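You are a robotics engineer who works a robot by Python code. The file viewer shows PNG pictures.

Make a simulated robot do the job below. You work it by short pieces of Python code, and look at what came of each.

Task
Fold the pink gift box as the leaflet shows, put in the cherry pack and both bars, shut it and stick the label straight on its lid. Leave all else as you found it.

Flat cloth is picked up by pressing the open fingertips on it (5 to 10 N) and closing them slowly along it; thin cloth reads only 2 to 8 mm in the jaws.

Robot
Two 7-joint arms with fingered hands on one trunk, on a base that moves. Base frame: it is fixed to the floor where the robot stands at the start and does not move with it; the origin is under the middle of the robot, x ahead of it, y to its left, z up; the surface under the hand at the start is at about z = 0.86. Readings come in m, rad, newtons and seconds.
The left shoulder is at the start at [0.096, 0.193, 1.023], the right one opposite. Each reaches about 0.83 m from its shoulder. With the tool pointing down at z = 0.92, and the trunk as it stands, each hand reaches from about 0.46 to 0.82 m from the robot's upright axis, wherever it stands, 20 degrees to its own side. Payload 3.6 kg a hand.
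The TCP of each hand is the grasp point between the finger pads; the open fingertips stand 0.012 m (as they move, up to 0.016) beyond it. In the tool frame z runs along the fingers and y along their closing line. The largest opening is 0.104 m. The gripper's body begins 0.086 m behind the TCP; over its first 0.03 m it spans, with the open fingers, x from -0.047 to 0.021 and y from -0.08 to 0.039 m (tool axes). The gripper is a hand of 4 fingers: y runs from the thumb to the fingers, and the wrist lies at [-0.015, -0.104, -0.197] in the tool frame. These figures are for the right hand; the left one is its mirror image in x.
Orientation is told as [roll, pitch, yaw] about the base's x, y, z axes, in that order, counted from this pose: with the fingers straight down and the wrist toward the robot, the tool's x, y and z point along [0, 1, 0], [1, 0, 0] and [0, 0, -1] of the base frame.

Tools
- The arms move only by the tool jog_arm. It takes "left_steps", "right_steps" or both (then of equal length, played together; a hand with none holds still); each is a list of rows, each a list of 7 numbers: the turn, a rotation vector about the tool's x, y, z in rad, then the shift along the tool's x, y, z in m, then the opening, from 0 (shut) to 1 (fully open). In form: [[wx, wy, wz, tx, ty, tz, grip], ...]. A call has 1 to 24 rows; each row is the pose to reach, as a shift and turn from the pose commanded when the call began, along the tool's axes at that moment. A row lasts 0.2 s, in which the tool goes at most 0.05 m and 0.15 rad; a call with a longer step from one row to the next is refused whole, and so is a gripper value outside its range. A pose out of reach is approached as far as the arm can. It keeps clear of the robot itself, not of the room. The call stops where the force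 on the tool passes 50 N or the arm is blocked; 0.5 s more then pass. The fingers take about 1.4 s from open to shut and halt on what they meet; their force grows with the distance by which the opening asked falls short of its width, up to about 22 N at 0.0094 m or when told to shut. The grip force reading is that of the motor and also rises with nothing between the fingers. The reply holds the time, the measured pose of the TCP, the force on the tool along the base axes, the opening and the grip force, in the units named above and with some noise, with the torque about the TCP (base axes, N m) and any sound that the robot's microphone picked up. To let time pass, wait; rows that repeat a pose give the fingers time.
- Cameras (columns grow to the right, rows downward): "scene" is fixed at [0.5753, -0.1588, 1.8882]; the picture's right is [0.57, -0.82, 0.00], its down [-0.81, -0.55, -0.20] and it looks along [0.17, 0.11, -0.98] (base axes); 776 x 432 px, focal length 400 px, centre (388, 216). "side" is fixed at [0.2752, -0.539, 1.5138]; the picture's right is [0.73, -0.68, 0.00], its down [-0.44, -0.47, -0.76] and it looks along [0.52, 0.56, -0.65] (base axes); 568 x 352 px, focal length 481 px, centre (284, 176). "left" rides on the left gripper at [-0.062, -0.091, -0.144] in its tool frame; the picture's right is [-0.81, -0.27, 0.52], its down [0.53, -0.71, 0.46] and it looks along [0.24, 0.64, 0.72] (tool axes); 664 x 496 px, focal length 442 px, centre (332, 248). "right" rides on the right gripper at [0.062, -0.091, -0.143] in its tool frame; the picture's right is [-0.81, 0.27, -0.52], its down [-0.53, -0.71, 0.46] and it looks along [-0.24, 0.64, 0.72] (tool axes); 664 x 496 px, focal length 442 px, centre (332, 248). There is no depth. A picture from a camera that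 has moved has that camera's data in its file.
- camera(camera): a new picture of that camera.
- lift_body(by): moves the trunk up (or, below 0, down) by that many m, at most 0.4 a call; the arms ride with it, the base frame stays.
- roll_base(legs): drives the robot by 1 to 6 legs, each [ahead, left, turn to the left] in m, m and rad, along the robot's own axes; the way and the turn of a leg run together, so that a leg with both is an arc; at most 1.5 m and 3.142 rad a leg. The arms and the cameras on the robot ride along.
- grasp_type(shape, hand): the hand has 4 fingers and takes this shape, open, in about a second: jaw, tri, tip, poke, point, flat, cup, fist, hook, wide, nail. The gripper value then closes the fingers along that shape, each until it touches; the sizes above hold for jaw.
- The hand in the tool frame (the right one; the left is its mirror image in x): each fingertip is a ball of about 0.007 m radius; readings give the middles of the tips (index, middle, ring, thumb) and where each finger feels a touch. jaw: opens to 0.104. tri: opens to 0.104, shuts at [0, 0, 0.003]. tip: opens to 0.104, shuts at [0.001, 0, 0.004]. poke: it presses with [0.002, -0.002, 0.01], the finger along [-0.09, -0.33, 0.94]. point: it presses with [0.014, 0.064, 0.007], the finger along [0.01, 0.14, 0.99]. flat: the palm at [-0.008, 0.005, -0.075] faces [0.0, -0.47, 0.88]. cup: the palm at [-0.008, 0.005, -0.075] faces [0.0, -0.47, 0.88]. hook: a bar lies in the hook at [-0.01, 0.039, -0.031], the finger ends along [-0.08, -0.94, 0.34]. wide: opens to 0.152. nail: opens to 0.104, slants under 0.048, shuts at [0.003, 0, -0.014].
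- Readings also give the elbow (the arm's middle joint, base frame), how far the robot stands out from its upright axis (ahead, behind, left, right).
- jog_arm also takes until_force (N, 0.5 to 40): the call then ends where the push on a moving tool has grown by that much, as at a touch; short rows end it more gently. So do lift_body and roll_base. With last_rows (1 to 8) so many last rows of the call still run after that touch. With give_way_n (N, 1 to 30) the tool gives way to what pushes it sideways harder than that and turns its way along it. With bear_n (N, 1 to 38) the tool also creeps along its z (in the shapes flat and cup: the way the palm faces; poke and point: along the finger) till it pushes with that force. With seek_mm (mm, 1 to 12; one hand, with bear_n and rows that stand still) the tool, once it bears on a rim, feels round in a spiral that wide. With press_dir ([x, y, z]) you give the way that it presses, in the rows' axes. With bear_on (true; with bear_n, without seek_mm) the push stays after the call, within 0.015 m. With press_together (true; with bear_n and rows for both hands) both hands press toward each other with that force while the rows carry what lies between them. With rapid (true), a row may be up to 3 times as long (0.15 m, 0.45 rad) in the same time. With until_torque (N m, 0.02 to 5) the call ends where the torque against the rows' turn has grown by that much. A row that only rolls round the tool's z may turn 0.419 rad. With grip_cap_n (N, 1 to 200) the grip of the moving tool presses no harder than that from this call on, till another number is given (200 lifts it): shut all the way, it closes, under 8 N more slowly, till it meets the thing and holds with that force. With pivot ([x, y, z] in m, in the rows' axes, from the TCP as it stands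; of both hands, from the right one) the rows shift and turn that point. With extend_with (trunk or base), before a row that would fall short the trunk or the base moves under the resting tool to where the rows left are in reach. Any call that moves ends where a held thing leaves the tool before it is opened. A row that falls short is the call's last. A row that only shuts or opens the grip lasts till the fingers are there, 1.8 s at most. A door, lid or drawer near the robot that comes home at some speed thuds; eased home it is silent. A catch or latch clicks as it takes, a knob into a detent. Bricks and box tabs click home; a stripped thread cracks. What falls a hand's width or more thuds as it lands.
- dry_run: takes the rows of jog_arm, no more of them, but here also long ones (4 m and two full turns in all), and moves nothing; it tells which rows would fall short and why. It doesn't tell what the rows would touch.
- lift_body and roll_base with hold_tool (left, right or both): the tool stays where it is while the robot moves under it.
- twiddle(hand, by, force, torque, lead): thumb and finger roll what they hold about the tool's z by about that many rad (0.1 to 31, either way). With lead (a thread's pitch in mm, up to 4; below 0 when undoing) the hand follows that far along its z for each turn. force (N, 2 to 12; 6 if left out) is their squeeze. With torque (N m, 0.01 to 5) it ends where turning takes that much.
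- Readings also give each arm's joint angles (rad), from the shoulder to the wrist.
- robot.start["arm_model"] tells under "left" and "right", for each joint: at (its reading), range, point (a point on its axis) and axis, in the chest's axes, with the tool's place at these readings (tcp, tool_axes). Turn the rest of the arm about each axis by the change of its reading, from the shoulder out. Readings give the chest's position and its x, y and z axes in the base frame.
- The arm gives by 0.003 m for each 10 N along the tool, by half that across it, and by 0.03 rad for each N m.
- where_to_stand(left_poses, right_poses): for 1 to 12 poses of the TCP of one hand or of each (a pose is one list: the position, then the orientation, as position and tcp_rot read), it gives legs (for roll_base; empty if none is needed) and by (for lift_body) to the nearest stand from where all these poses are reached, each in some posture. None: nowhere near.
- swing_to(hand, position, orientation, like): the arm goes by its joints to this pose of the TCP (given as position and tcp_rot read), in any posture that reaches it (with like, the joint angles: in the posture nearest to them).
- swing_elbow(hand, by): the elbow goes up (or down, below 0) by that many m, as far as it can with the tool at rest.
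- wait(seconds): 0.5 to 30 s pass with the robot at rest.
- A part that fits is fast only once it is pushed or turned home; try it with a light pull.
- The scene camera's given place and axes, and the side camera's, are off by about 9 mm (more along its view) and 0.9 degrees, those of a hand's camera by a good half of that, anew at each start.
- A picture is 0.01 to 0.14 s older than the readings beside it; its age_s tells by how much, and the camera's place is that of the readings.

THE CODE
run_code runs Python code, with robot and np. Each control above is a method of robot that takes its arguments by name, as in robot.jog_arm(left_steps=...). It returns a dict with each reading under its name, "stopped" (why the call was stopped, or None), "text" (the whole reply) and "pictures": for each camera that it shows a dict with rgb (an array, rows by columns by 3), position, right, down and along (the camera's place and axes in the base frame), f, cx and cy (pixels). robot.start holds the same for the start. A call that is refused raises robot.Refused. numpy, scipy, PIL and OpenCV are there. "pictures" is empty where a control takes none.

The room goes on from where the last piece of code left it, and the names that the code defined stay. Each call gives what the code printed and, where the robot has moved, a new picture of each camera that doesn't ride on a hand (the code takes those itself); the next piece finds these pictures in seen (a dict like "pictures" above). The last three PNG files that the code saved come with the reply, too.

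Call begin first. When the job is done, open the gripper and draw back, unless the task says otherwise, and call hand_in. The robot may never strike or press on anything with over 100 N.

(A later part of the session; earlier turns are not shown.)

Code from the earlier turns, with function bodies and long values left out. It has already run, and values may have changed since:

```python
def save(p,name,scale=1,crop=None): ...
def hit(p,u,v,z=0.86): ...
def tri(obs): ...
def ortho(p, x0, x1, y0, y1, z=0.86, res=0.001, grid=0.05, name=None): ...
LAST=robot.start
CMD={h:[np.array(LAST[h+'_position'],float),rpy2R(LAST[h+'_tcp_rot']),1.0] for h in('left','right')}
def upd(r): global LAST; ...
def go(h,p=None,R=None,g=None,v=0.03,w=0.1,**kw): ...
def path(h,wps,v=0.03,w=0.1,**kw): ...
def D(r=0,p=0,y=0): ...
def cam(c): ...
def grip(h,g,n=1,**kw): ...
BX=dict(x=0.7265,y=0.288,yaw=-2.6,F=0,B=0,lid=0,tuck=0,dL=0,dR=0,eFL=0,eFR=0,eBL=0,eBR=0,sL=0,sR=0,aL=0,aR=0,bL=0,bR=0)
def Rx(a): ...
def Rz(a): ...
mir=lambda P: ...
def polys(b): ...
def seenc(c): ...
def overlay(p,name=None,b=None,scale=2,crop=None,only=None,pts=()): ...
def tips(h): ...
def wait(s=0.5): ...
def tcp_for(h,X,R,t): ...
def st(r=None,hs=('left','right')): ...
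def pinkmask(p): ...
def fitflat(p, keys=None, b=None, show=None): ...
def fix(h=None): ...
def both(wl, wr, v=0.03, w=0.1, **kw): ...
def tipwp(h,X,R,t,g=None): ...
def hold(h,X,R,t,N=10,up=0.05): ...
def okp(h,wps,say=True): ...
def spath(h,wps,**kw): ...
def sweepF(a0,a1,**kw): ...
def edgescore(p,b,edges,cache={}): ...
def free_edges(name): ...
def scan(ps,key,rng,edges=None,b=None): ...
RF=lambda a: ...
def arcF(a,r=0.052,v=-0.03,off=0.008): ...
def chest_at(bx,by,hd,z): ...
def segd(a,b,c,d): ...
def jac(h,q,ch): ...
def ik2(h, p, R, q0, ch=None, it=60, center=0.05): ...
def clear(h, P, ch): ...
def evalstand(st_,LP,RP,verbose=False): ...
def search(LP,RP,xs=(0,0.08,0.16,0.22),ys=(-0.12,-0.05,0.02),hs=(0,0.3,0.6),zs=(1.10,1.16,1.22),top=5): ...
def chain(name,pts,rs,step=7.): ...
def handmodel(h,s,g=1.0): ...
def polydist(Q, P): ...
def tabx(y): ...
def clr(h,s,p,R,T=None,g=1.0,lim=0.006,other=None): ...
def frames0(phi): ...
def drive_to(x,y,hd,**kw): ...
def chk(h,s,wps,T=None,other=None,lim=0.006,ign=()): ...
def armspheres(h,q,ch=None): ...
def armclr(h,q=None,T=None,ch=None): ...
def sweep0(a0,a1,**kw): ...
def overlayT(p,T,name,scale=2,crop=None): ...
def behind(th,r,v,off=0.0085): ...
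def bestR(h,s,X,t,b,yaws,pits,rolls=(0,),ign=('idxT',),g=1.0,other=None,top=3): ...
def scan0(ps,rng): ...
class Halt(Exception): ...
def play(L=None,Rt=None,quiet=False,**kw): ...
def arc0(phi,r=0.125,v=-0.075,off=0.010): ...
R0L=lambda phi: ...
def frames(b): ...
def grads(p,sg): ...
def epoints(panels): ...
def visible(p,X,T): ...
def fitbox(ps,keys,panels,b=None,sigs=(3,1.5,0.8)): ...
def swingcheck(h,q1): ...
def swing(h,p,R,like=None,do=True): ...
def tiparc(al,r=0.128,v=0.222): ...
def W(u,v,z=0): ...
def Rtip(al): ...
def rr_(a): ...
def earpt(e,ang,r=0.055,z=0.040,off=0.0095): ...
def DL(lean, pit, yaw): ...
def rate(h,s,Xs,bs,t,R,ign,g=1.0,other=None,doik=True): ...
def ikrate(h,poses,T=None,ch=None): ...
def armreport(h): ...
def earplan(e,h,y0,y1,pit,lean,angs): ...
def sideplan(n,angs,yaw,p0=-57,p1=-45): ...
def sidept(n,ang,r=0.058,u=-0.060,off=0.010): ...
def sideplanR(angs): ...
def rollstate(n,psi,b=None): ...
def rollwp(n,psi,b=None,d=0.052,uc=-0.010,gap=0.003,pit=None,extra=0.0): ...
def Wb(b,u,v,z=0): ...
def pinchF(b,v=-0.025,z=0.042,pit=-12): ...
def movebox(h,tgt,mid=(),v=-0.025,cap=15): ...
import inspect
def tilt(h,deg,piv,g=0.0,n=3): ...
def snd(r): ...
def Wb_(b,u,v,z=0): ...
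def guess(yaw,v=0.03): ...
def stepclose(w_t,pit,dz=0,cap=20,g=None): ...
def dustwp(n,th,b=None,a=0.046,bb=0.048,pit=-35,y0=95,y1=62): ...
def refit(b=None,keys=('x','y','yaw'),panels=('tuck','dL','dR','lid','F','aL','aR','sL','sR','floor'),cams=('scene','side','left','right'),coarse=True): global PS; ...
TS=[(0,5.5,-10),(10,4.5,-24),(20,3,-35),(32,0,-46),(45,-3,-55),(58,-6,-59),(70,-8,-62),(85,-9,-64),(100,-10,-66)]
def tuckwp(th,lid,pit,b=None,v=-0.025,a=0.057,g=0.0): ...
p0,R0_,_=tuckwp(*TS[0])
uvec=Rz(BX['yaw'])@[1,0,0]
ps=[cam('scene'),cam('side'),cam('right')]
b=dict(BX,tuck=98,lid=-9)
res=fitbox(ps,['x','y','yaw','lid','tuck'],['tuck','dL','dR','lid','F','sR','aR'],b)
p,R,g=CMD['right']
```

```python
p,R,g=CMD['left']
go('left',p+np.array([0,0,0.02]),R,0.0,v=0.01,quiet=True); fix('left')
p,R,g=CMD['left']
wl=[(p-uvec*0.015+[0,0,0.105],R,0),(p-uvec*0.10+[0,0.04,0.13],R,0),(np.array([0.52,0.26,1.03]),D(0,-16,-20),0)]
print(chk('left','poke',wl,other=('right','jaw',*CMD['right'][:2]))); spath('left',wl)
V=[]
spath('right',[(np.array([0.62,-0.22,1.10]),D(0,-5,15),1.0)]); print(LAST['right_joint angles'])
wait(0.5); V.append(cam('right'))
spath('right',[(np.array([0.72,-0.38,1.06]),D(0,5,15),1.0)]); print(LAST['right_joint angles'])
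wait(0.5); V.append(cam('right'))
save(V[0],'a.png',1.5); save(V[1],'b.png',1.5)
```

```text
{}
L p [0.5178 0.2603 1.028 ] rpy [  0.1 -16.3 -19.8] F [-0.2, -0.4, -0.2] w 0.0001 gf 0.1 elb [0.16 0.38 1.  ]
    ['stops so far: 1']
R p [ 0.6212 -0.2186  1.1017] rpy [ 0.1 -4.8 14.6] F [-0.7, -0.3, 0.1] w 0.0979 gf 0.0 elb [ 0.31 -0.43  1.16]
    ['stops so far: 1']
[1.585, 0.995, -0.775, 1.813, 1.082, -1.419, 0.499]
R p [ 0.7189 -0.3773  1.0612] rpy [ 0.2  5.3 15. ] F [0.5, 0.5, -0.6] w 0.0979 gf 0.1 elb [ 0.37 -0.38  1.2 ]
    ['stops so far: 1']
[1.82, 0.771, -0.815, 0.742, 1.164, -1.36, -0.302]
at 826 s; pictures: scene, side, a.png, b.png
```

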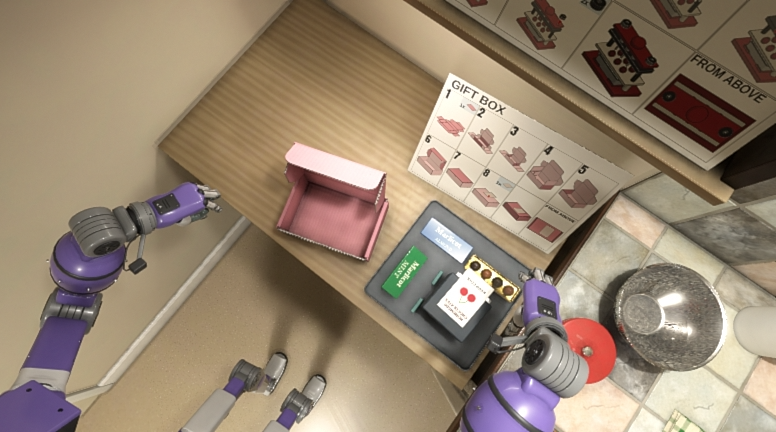

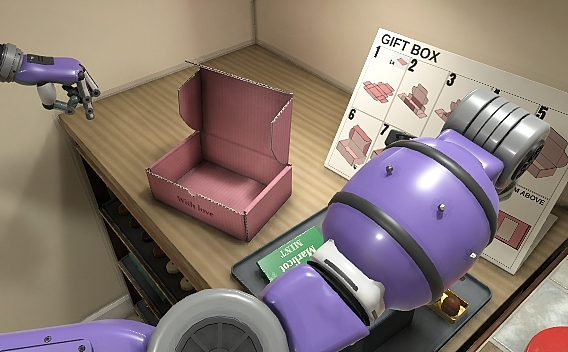

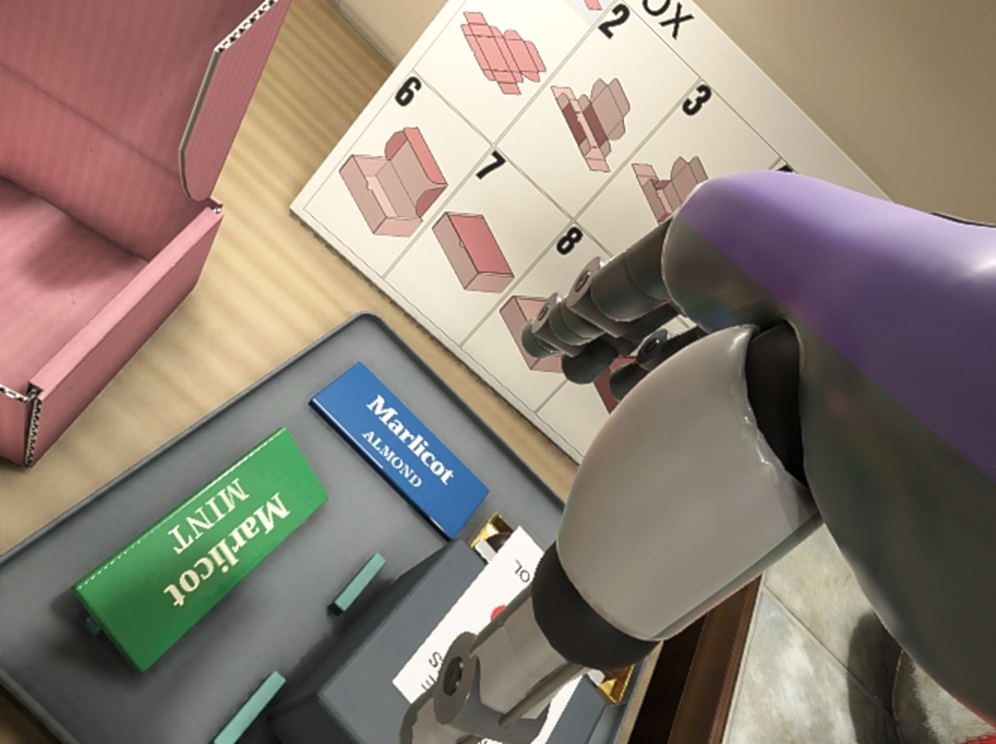

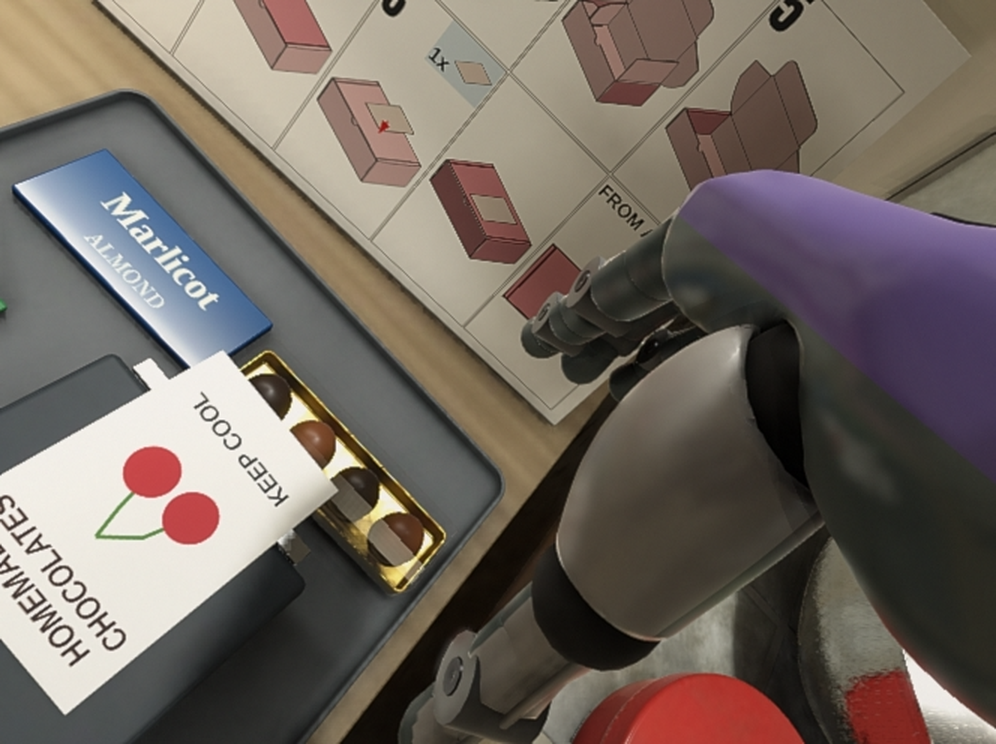

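```python
sc=seenc('scene')
w=[(np.array([0.73,-0.36,1.08]),D(0,0,55),1.0)]
print(okp('right',w)); print((w[0][0]+w[0][1]@[-0.015,-0.104,-0.197]).round(3))
Xb=[tri([(V[0],a/1.5,b_/1.5),(V[1],c/1.5,d/1.5)]) for a,b_,c,d in [(359,362,106,150),(310,400,13,187),(489,491,272,325),(497,514,268,351),(519,527,223,351)]]
for X,e in Xb: print(X.round(4),np.round(e,1))
save(V[1],'a.png',4,(70,210,320,420)); save(sc,'b.png',6,(370,200,530,340))
```

```text
DRY right hand would fall short: row 1 (row 1: the arm is stretched; short by 0.014 m and 0.332 rad; no clear posture reaches the last pose from here; it does with the base 0.1 m ahead and 0.0 to the left; it does with the tool turned by [0.087, -0.524, 0.0] rad about the base axes; with extend_with the robot looks for a place from 
False
[ 0.683 -0.454  1.277]
[ 0.8083 -0.135   0.8712] [0.7 1. ]
[ 0.7579 -0.1326  0.8702] [0.9 1.2]
[ 0.8017 -0.264   0.8732] [0.5 0.7]
[ 0.7844 -0.2756  0.8821] [0.6 0.7]
[ 0.7418 -0.275   0.9409] [0.9 1.1]
at 826 s; pictures: scene, side, a.png, b.png
```

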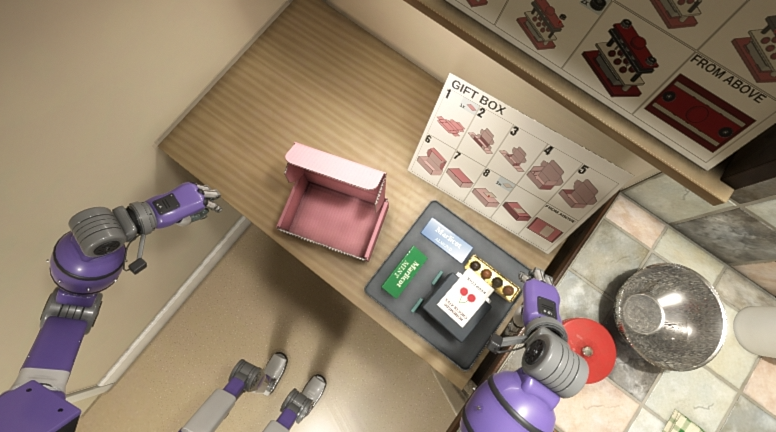

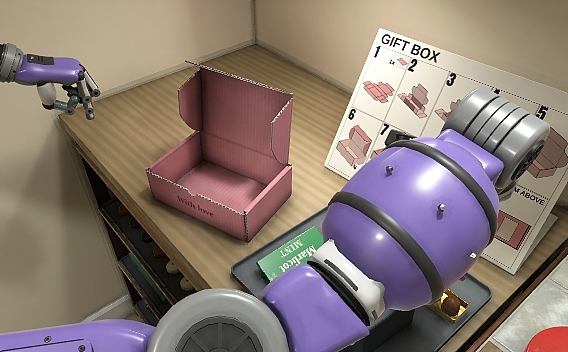

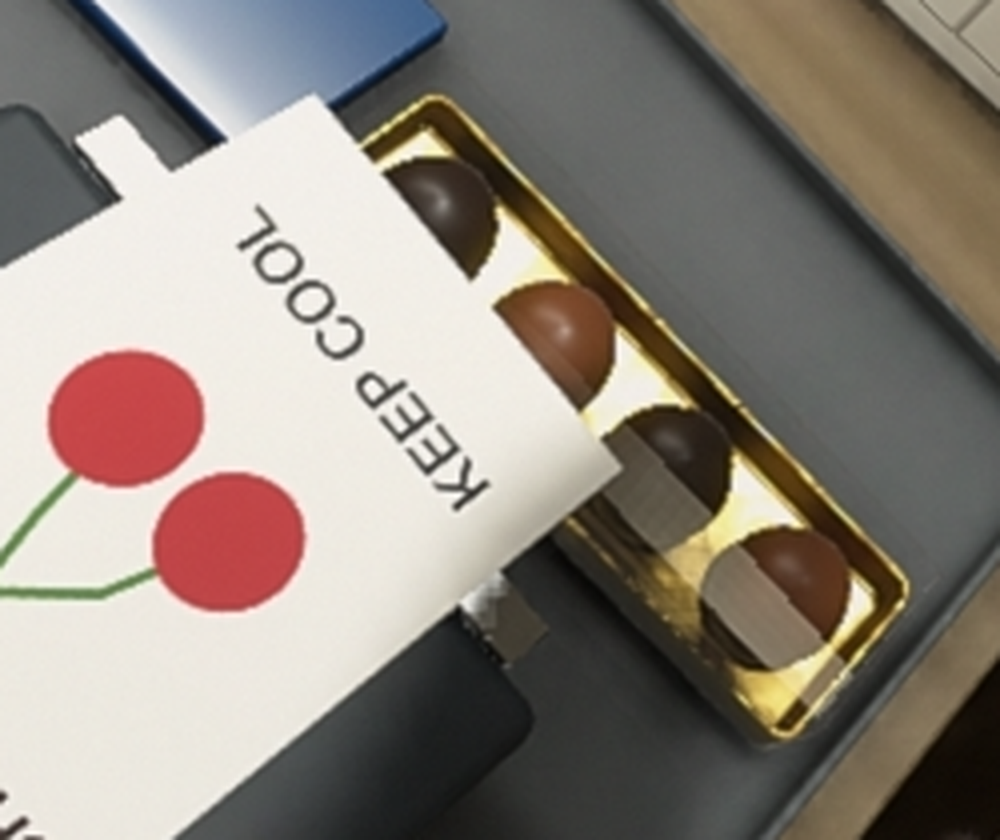

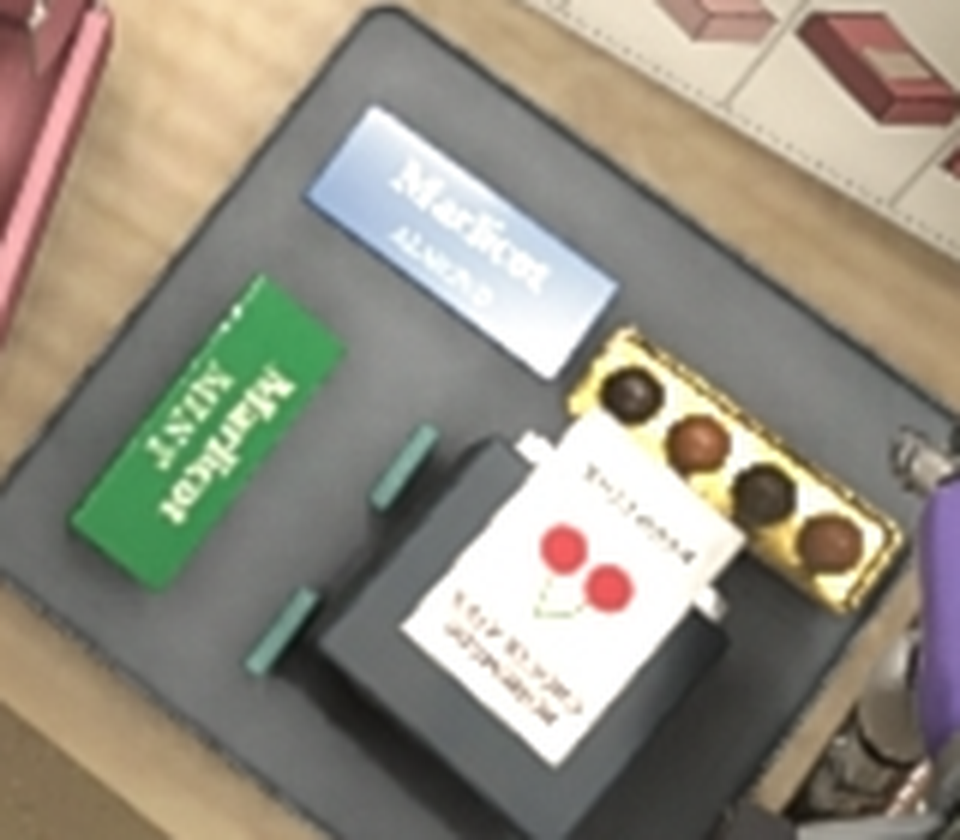

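```python
S=lambda a,b:(sc,370+a/6,200+b/6)
A1=lambda a,b:(V[1],70+a/4,210+b/4)
F0=lambda a,b:(V[0],a/1.5,b/1.5)
F1=lambda a,b:(V[1],a/1.5,b/1.5)
pts={'pack far-left':[S(628,324),A1(432,92),F0(497,514)],
'pack far-right':[S(908,533),A1(912,587)],
'pack near-right':[S(850,610),A1(778,745)],
'label far-left':[S(596,405),A1(316,94),F0(519,527)],
'label far-right':[S(748,537),A1(621,468)],
'label near-right':[S(556,766),F1(66,714)],
'label near-left':[S(402,628),F0(393,680)],
'disp far-left':[S(500,434),A1(25,100),F0(457,539)],
'disp far-right':[S(731,638),A1(540,715)],
'disp near-left':[S(320,642),F0(315,690)],
'bar L':[S(533,428),A1(124,114)],'bar R':[S(727,607),A1(550,628)],
'green fl':[S(262,274),F0(286,428)],'green fr':[S(348,350),F0(327,497)],'green nr':[S(160,592),F0(143,668)],'green nl':[S(71,520),F0(75,589)],
'blue fl':[S(373,106),F0(359,362),F1(106,150)],'blue nl':[S(305,194),F0(310,400),F1(13,187)],'blue fr':[S(620,286),F0(489,491),F1(272,325)],'blue nr':[S(551,380),F0(452,540)],
'teal1 far':[S(432,426),F0(381,556)],'teal1 near':[S(377,504),F0(338,606)]}
G={}
for k,o in pts.items():
    X,e=tri(o); G[k]=X; print(k,X.round(4),np.round(e,1))
for z in (0.89,0.90,0.905,0.91): print(z,hit(V[1],70+940/4,210+580/4,z).round(4))
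ortho(V[1],0.66,0.86,-0.46,-0.22,z=0.882,res=0.0003,grid=0.02,name='a.png'); ortho(sc,0.54,0.86,-0.46,-0.08,z=0.882,res=0.0004,grid=0.02,name='b.png')
```

```text
pack far-left [ 0.7859 -0.2759  0.8812] [0.8 2.4 1.1]
pack far-right [ 0.7787 -0.4141  0.8871] [1.3 3.7]
pack near-right [ 0.7398 -0.4131  0.8798] [1.1 3.2]
label far-left [ 0.7407 -0.2757  0.9427] [0.8 2.3 1.5]
label far-right [ 0.7285 -0.3499  0.9542] [0.5 1.8]
label near-right [ 0.6181 -0.3367  0.9489] [1. 6.]
label near-left [ 0.6258 -0.2607  0.947 ] [0.5 1.9]
disp far-left [ 0.7103 -0.2509  0.9383] [1.  3.9 2.4]
disp far-right [ 0.6923 -0.3637  0.9618] [0.1 0.3]
disp near-left [ 0.6038 -0.2375  0.9404] [0.9 3.4]
bar L [ 0.718  -0.2616  0.9465] [0.  0.2]
bar R [ 0.7013 -0.3565  0.9622] [0.1 0.2]
green fl [ 0.7148 -0.1397  0.8943] [0.1 0.1]
green fr [ 0.7116 -0.1857  0.8745] [0.6 1.7]
green nr [ 0.5837 -0.178   0.8821] [0.4 1.5]
green nl [ 0.5865 -0.1323  0.8933] [0.1 0.5]
blue fl [ 0.8057 -0.1367  0.8746] [0.4 1.3 1.7]
blue nl [ 0.7569 -0.1339  0.8722] [0.4 1.4 1.5]
blue fr [ 0.8002 -0.265   0.8753] [0.7 1.2 1.3]
blue nr [ 0.7508 -0.2636  0.872 ] [0.5 1.1]
teal1 far [ 0.7051 -0.2325  0.8775] [0.5 1.3]
teal1 near [ 0.6652 -0.2311  0.8783] [0.7 1.9]
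0.89 [ 0.782  -0.4141  0.89  ]
0.9 [ 0.7772 -0.4117  0.9   ]
0.905 [ 0.7747 -0.4105  0.905 ]
0.91 [ 0.7723 -0.4093  0.91  ]
at 826 s; pictures: a.png, b.png
```

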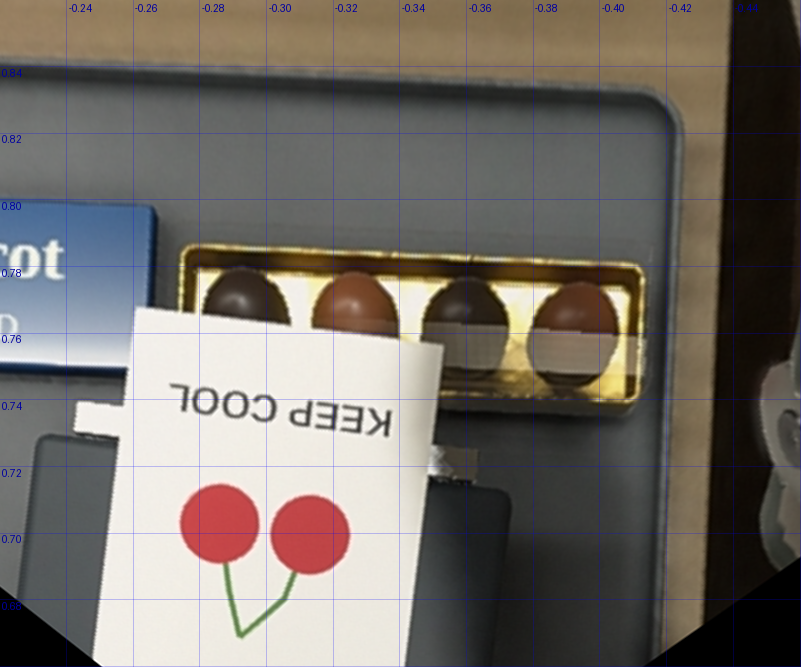

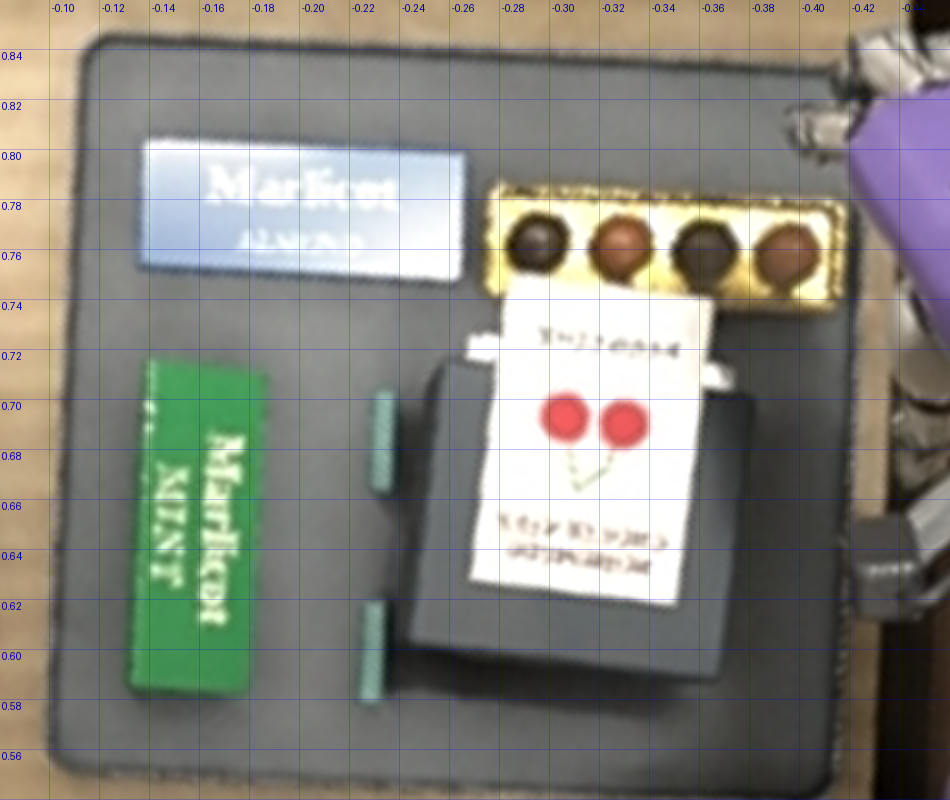

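```python
spath('right',[(np.array([0.64,-0.24,1.08]),D(0,-5,10),0.65)])
print(LAST['right_fingertips'])
PB=(np.array([0.779,-0.19,0.877]),D(0,0,-2.6))
PG=(np.array([0.645,-0.158,0.885]),D(0,-20,87))
PP=(np.array([0.761,-0.38,0.882]),DL(20,0,-2.6))
print('lean check wrist',(PP[1]@[-0.015,-0.104,-0.197]).round(3))
PL=(W(0,0,0.02),D(0,0,BX['yaw']))
up=lambda P,dz:(P[0]+[0,0,dz],P[1])
RP=[up(PB,0.12),PB,up(PG,0.1),PG,up(PP,0.12),PP,up(PL,0.09),PL]
s=search([],RP,xs=(0.06,0.10,0.14,0.18),ys=(-0.10,-0.06,-0.02),hs=(-0.15,0,0.15),zs=(1.16,1.224))
evalstand(s,[],RP,True)
```

```text
R p [ 0.6403 -0.2375  1.0811] rpy [-0.5 -4.9  9.6] F [-0.9, -0.9, -1.4] w 0.0687 gf 0.1 elb [ 0.31 -0.43  1.15]
    ['stops so far: 1']
[[0.0061, 0.0422, 0.0037], [-0.0103, 0.0411, 0.0039], [-0.0283, 0.0414, 0.0001], [0.0003, -0.0416, 0.0039]]
lean check wrist [-0.108 -0.077  0.18 ]
0.16 (0.1, -0.02, -0.15, 1.224)
0.16 (0.06, -0.06, 0, 1.224)
0.16 (0.06, -0.02, 0.15, 1.224)
0.16 (0.1, -0.06, -0.15, 1.224)
0.16 (0.1, -0.02, 0, 1.224)
right [ 1.57  0.17 -0.74  1.08  0.51 -1.36  0.45] err 0.000 margin 0.57 clear 0.104 [ 0.41 -0.29  1.11]
right [ 1.43  0.15 -0.83  0.93  0.47 -1.08  0.47] err 0.000 margin 0.55 clear 0.058 [ 0.4  -0.29  1.07]
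right [ 1.44  0.44 -0.74  1.13  1.8  -1.46 -1.21] err 0.000 margin 0.54 clear 0.079 [ 0.37 -0.37  1.08]
right [ 1.35  0.37 -0.78  0.93  1.79 -1.39 -1.45] err 0.000 margin 0.58 clear 0.020 [ 0.36 -0.35  1.05]
right [ 1.68  0.58 -0.88  0.8   1.36 -1.09  0.03] err 0.000 margin 0.45 clear 0.145 [ 0.37 -0.41  1.15]
right [ 1.54  0.46 -0.84  0.52  1.41 -0.89 -0.24] err 0.000 margin 0.17 clear 0.057 [ 0.38 -0.38  1.11]
right [ 1.67 -0.03 -1.31  1.37  0.7  -1.35  0.91] err 0.000 margin 0.38 clear 0.157 [ 0.43 -0.23  1.13]
right [ 1.55 -0.03 -1.42  1.26  0.59 -1.17  0.95] err 0.000 margin 0.37 clear 0.136 [ 0.42 -0.22  1.09]
at 827 s; pictures: scene, side
```

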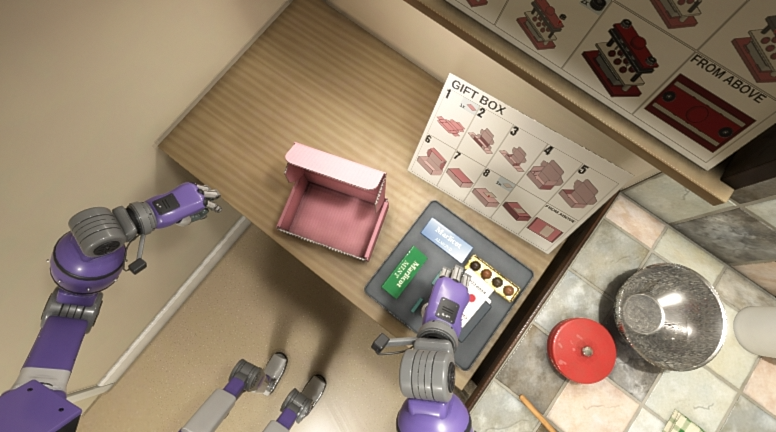

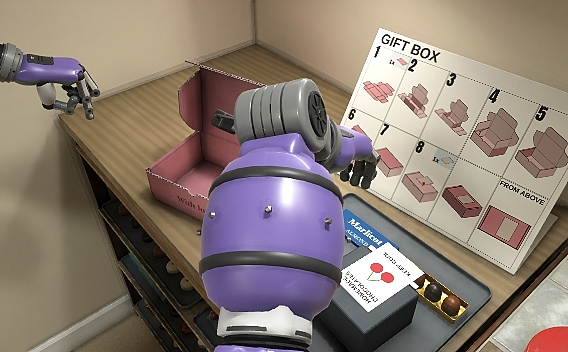

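```python
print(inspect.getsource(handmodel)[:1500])
def obox(c,half,yaw,roll=0): return (np.array(c,float),np.array(half,float),Rz(yaw)@Rx(roll))
ENV={'disp':obox([0.650,-0.305,0.902],[0.0555,0.061,0.039],-6.3),
 'peel':obox([0.712,-0.310,0.939],[0.005,0.05,0.003],-6.3),
 'label':obox([0.680,-0.308,0.9415],[0.0585,0.039,0.001],-6.3),
 'rib1':obox([0.685,-0.232,0.871],[0.021,0.004,0.007],-2.6),'rib2':obox([0.60,-0.228,0.871],[0.021,0.004,0.007],-2.6),
 'green':obox([0.649,-0.158,0.880],[0.065,0.025,0.0045],-2.6,19),
 'blue':obox([0.779,-0.199,0.868],[0.025,0.065,0.004],-2.6),
 'pack':obox([0.762,-0.344,0.879],[0.022,0.069,0.016],-2.6),
 'tray':obox([0.693,-0.263,0.861],[0.147,0.156,0.0025],-2.6),
 'rimfar':obox([0.838,-0.27,0.870],[0.003,0.156,0.008],-2.6),'rimL':obox([0.70,-0.107,0.870],[0.147,0.003,0.008],-2.6),'rimR':obox([0.686,-0.421,0.870],[0.147,0.003,0.008],-2.6)}
def eclr(h,s,p,R,g,lim=0.012,ign=()):
    N,C,Rr=handmodel(h,s,g);X=np.array(p)+C@R.T;out={}
    for k,(c,hf,Rb) in ENV.items():
        if k in ign: continue
        q=np.abs((X-c)@Rb)-hf; d=np.linalg.norm(np.maximum(q,0),axis=1)+np.minimum(q.max(1),0)-Rr
        for i in np.where(d<lim)[0]:
            n=N[i] if N[i][-1] in 'T2' else N[i].rstrip('0123'); out[k+':'+n]=min(out.get(k+':'+n,99),round(d[i]*1000))
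    return out
print('blue',eclr('right','jaw',[0.779,-0.19,0.875],D(0,0,-2.6),0.65))
for pit in (-8,-13,-18):
    R=D(0,pit,87.4); P=np.array([0.64,-0.158,0.880])-R@[0,0,0.0035]
    print('green',pit,eclr('right','jaw',P,R,0.62,ign=('green',)))
for y,lean in ((-0.385,0),(-0.385,15),(-0.375,20),(-0.37,25),(-0.38,25)):
  for pit in (0,8):
    R=DL(lean,pit,-2.6); P=np.array([0.762+(y+0.344)*0.045,y,0.882])
    print('pack',y,lean,pit,eclr('right','jaw',P,R,0.56,ign=('pack',)))
```

```text
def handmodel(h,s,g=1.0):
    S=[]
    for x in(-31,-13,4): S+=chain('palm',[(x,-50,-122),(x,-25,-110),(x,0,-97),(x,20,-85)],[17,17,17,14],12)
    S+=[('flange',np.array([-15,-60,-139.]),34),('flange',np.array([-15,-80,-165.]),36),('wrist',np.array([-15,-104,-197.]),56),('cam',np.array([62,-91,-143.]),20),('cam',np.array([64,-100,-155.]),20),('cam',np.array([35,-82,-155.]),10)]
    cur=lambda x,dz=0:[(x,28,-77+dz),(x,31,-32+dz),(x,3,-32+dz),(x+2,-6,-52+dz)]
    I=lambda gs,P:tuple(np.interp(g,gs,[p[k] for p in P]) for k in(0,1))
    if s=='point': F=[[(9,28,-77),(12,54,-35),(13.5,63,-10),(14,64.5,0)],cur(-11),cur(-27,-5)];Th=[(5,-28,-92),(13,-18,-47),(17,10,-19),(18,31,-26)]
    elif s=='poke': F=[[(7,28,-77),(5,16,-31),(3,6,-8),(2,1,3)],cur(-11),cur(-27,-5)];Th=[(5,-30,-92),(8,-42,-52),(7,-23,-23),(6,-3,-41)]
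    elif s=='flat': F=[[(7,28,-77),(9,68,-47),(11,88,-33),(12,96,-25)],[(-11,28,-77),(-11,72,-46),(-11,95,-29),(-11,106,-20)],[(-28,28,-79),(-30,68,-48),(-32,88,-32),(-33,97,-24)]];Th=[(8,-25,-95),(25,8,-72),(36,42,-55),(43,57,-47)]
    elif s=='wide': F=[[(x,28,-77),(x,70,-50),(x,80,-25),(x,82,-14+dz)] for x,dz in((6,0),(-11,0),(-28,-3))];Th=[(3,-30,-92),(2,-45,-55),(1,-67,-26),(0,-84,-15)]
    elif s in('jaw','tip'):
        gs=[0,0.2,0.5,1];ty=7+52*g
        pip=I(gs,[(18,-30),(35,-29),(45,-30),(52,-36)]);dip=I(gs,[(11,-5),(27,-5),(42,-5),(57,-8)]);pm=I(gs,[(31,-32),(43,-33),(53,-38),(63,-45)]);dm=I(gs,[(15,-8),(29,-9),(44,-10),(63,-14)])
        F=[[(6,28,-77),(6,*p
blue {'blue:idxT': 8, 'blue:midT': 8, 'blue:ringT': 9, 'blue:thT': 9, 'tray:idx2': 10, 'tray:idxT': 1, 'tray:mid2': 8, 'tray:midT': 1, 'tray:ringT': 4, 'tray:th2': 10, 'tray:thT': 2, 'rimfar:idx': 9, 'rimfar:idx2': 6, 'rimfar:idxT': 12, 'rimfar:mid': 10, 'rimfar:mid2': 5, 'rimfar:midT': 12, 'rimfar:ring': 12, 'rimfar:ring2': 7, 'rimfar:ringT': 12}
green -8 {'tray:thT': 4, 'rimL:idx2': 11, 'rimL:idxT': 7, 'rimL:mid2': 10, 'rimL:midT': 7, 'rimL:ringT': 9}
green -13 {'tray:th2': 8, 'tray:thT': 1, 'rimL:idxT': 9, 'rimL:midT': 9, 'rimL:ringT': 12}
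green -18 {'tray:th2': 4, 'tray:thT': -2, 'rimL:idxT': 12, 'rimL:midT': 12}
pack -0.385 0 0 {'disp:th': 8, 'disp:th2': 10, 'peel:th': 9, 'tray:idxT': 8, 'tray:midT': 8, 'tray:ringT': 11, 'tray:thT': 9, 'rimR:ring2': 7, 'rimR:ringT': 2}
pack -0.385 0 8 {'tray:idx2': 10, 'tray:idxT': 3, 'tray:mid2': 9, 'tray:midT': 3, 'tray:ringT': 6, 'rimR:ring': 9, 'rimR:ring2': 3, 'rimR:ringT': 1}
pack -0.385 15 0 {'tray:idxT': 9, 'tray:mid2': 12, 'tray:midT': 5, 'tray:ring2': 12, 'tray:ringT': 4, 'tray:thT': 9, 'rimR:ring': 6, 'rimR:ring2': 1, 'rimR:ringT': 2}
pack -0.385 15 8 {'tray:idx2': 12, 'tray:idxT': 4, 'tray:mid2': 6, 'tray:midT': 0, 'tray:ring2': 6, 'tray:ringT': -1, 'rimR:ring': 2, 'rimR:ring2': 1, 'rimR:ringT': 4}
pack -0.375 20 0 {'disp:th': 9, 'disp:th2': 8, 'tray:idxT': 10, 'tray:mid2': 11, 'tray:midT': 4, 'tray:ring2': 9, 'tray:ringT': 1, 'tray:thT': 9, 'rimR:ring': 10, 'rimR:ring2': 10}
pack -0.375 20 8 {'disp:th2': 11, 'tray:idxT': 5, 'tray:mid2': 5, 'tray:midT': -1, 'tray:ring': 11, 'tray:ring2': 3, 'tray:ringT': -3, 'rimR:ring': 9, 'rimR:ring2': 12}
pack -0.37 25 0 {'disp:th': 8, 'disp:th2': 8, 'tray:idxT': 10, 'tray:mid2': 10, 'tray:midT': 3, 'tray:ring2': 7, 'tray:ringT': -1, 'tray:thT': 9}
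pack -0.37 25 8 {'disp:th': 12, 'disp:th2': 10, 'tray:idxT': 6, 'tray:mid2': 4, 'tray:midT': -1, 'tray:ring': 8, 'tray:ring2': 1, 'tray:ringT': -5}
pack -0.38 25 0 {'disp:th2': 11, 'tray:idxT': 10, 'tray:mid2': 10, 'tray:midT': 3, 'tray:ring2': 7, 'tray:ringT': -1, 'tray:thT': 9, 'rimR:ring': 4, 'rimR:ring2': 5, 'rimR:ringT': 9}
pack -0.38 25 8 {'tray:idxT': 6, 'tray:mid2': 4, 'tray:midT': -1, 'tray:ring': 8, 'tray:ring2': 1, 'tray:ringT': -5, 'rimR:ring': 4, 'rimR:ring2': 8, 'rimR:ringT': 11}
at 827 s; pictures: none, as the robot has not moved
```

```python
spath('left',[(np.array([0.60,0.31,1.02]),D(0,-12,-12),0)])
drive_to(0.10,-0.06,0.0,hold_tool='both')
spath('right',[(np.array([0.77,-0.19,0.97]),D(0,0,-2.6),0.65)]); print(LAST['right_joint angles'],armclr('right'))
wait(0.5); pr=cam('right'); V.append(pr); save(pr,'r.png',1.5)
```

```text
L p [0.5993 0.3095 1.0183] rpy [ -0.3 -12.1 -11.8] F [0.6, 0.6, -0.4] w 0.0001 gf 0.0 elb [0.22 0.37 1.03]
    ['stops so far: 1']
L p [0.5988 0.3117 1.0185] rpy [ -0.5 -12.  -11.9] F [0.1, 0.0, 0.0] w 0.0001 gf 0.1 elb [0.23 0.37 1.02]
R p [ 0.642  -0.2357  1.0801] rpy [-0.3 -4.8  9.9] F [-0.3, 0.1, -0.5] w 0.0676 gf 0.1 elb [ 0.37 -0.48  1.14]
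    ['left_mean force: [0.28, 0.12, -0.01]', 'right_mean force: [-0.25, -0.11, -0.13]', 'stops so far: 1']
None [0.1001, -0.0586, 0.001] [0.611, 0.26, 0.504, 0.494] [ 0.1429 -0.0584  1.2205]
R p [ 0.7687 -0.1908  0.9732] rpy [-0.1 -0.1 -2.6] F [-0.1, 0.7, 0.3] w 0.0676 gf 0.0 elb [ 0.43 -0.36  1.11]
    ['stops so far: 1']
[1.573, 0.449, -0.998, 1.33, 0.663, -1.347, 0.75] ('disp', 127)
at 834 s; pictures: scene, side, r.png
```

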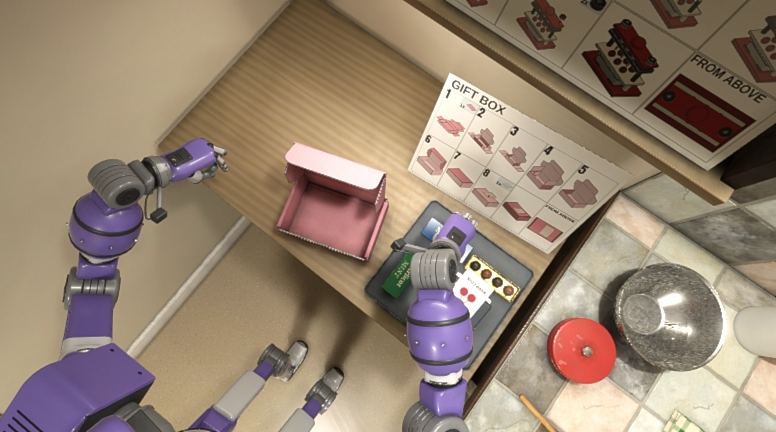

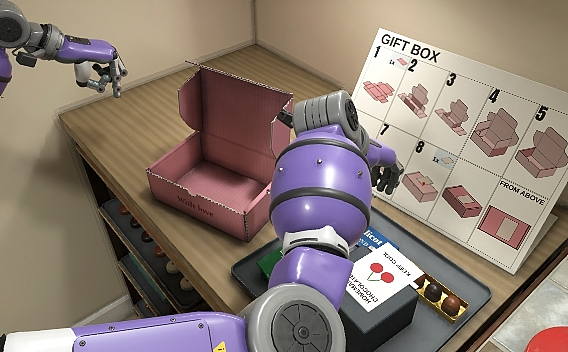

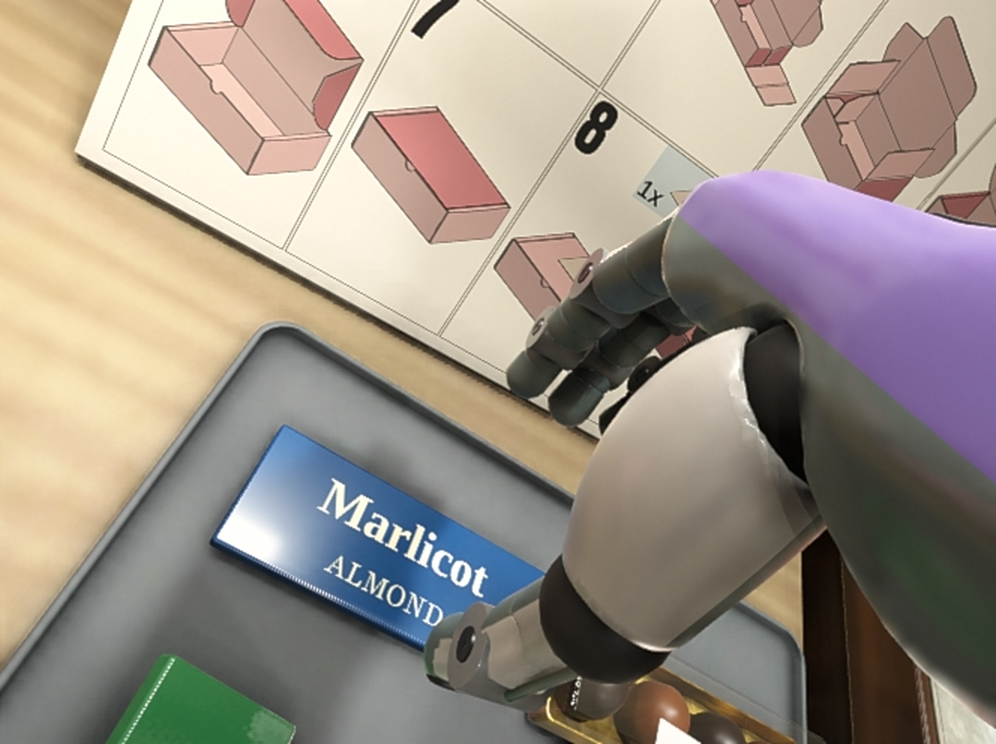

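```python
F2=lambda a,b:(V[2],a/1.5,b/1.5)
for o in ([F0(359,362),F1(106,150),F2(284,425)],[F0(310,400),F1(13,187),F2(214,538)],[F0(286,428),F2(168,655)],[F0(327,497),F2(295,727)]):
    X,e=tri(o); print(X.round(4),np.round(e,1))
Rb=D(0,0,-2.6)
spath('right',[(np.array([0.780,-0.19,0.93]),Rb,0.65),(np.array([0.780,-0.19,0.890]),Rb,0.65)],v=0.015)
pr=cam('right'); save(pr,'a.png',1.5)
go('right',[0.780,-0.19,0.868],Rb,0.65,v=0.002,until_force=2.5)
pr=cam('right'); save(pr,'r.png',2.5,(150,180,450,450)); print(LAST['right_fingertips'])
```

```text
[ 0.8077 -0.1353  0.8717] [0.6 1.2 0.5]
[ 0.7574 -0.133   0.8709] [0.9 1.4 0.5]
[ 0.7163 -0.1382  0.891 ] [1.4 3. ]
[ 0.7131 -0.1844  0.872 ] [0.2 0.3]
R p [ 0.7808 -0.1902  0.892 ] rpy [-0.1 -0.1 -2.6] F [0.1, 0.7, 0.0] w 0.0676 gf 0.1 elb [ 0.43 -0.35  1.08]
    ['stops so far: 1']
R p [ 0.7803 -0.1899  0.8771] rpy [-0.1 -0.2 -2.6] F [-0.7, 1.0, 0.9] w 0.0678 gf 0.0 elb [ 0.43 -0.35  1.08]
    ['right_touch: [-, [-0.0076, 0.0419, 0.0133], -, -]', 'stops so far: 1', "stopped in row 10 (right hand): the force on the tool changed by as much as was asked; the commanded pose now lies on the row's line, as far along as the tool got"]
[[0.0061, 0.0405, 0.0038], [-0.0111, 0.0409, 0.0043], [-0.0283, 0.0414, 0.0001], [0.0003, -0.0416, 0.0039]]
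at 838 s; pictures: scene, side, a.png, r.png
```

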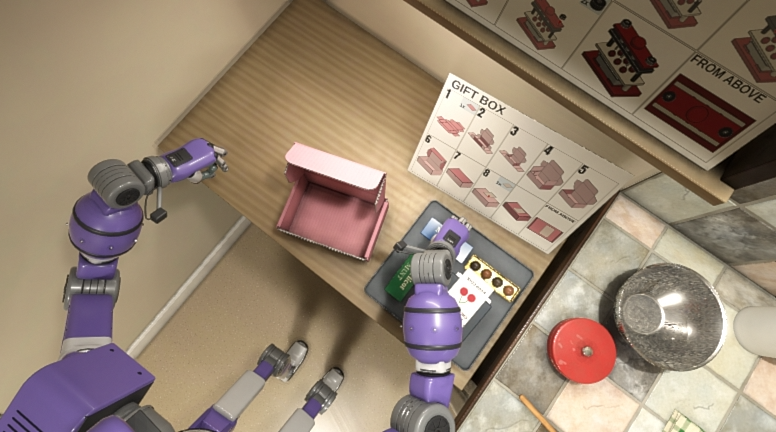

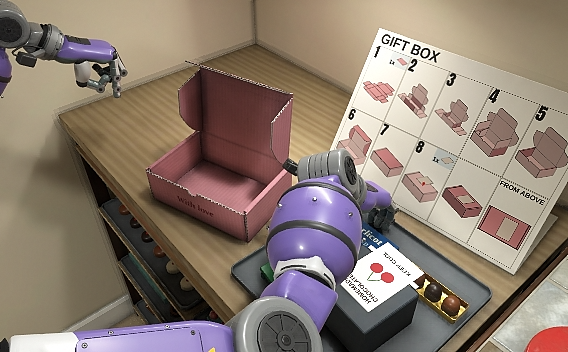

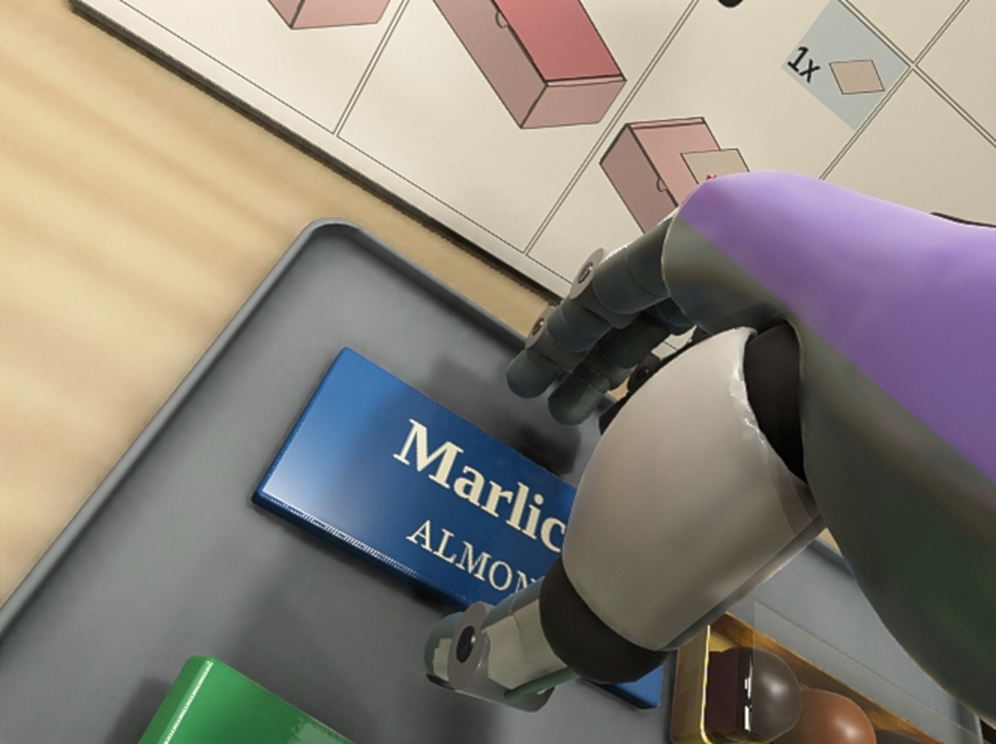

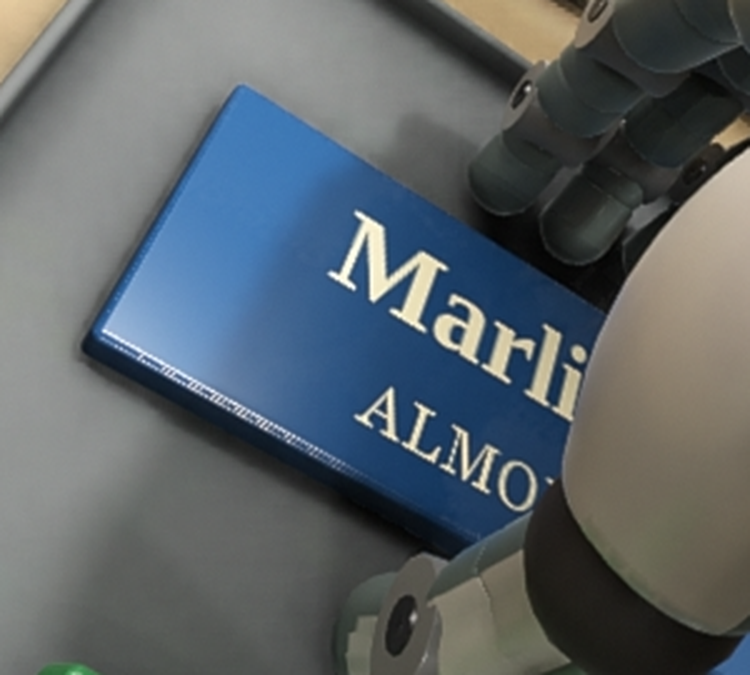

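```python
p,R,g=CMD['right']
r=play(None,[(p,R,0.65)]*2+[(p,R,0.0)]*3,bear_n=3,grip_cap_n=10)
print(LAST['right_fingertips'])
p,R,g=CMD['right']; print(p,g); CMD['right'][2]=0.0
go('right',p+[0,0,0.02],R,0.0,v=0.005)
r=upd(robot.wait(seconds=0.5)); print(r['right_mean force'])
pr=cam('right'); save(pr,'r.png',2.5,(150,180,450,450))
```

```text
R p [ 0.7813 -0.1895  0.8755] rpy [-0.1 -0.2 -2.6] F [1.5, -0.9, 1.8] w 0.049 gf 8.8 elb [ 0.43 -0.35  1.08]
    ['left_mean force: [0.13, 0.11, 0.08]', 'right_mean force: [0.06, 0.02, 2.76]', 'right_touch: [[0.0098, 0.0319, 0.0115], [-0.0085, 0.025, 0.0081], [-0.0272, 0.0218, 0.0039], [0.0003, -0.0297, 0.0037]]', 'stops so far: 1']
[[0.0059, 0.0303, 0.0042], [-0.0111, 0.0284, 0.0044], [-0.0279, 0.027, 0.0002], [0.0008, -0.0374, 0.0029]]
[ 0.7813 -0.1895  0.8755] 0.0
R p [ 0.7795 -0.1886  0.8951] rpy [-0.1 -0.1 -2.6] F [0.4, 0.4, -0.1] w 0.0455 gf 10.3 elb [ 0.43 -0.35  1.08]
    ['right_touch: [[0.0063, 0.0236, 0.004], [-0.0108, 0.0245, 0.0046], -, [0.0003, -0.0279, 0.0039]]', 'stops so far: 1']
[0.2, 0.2, -0.24]
at 841 s; pictures: scene, side, r.png
```

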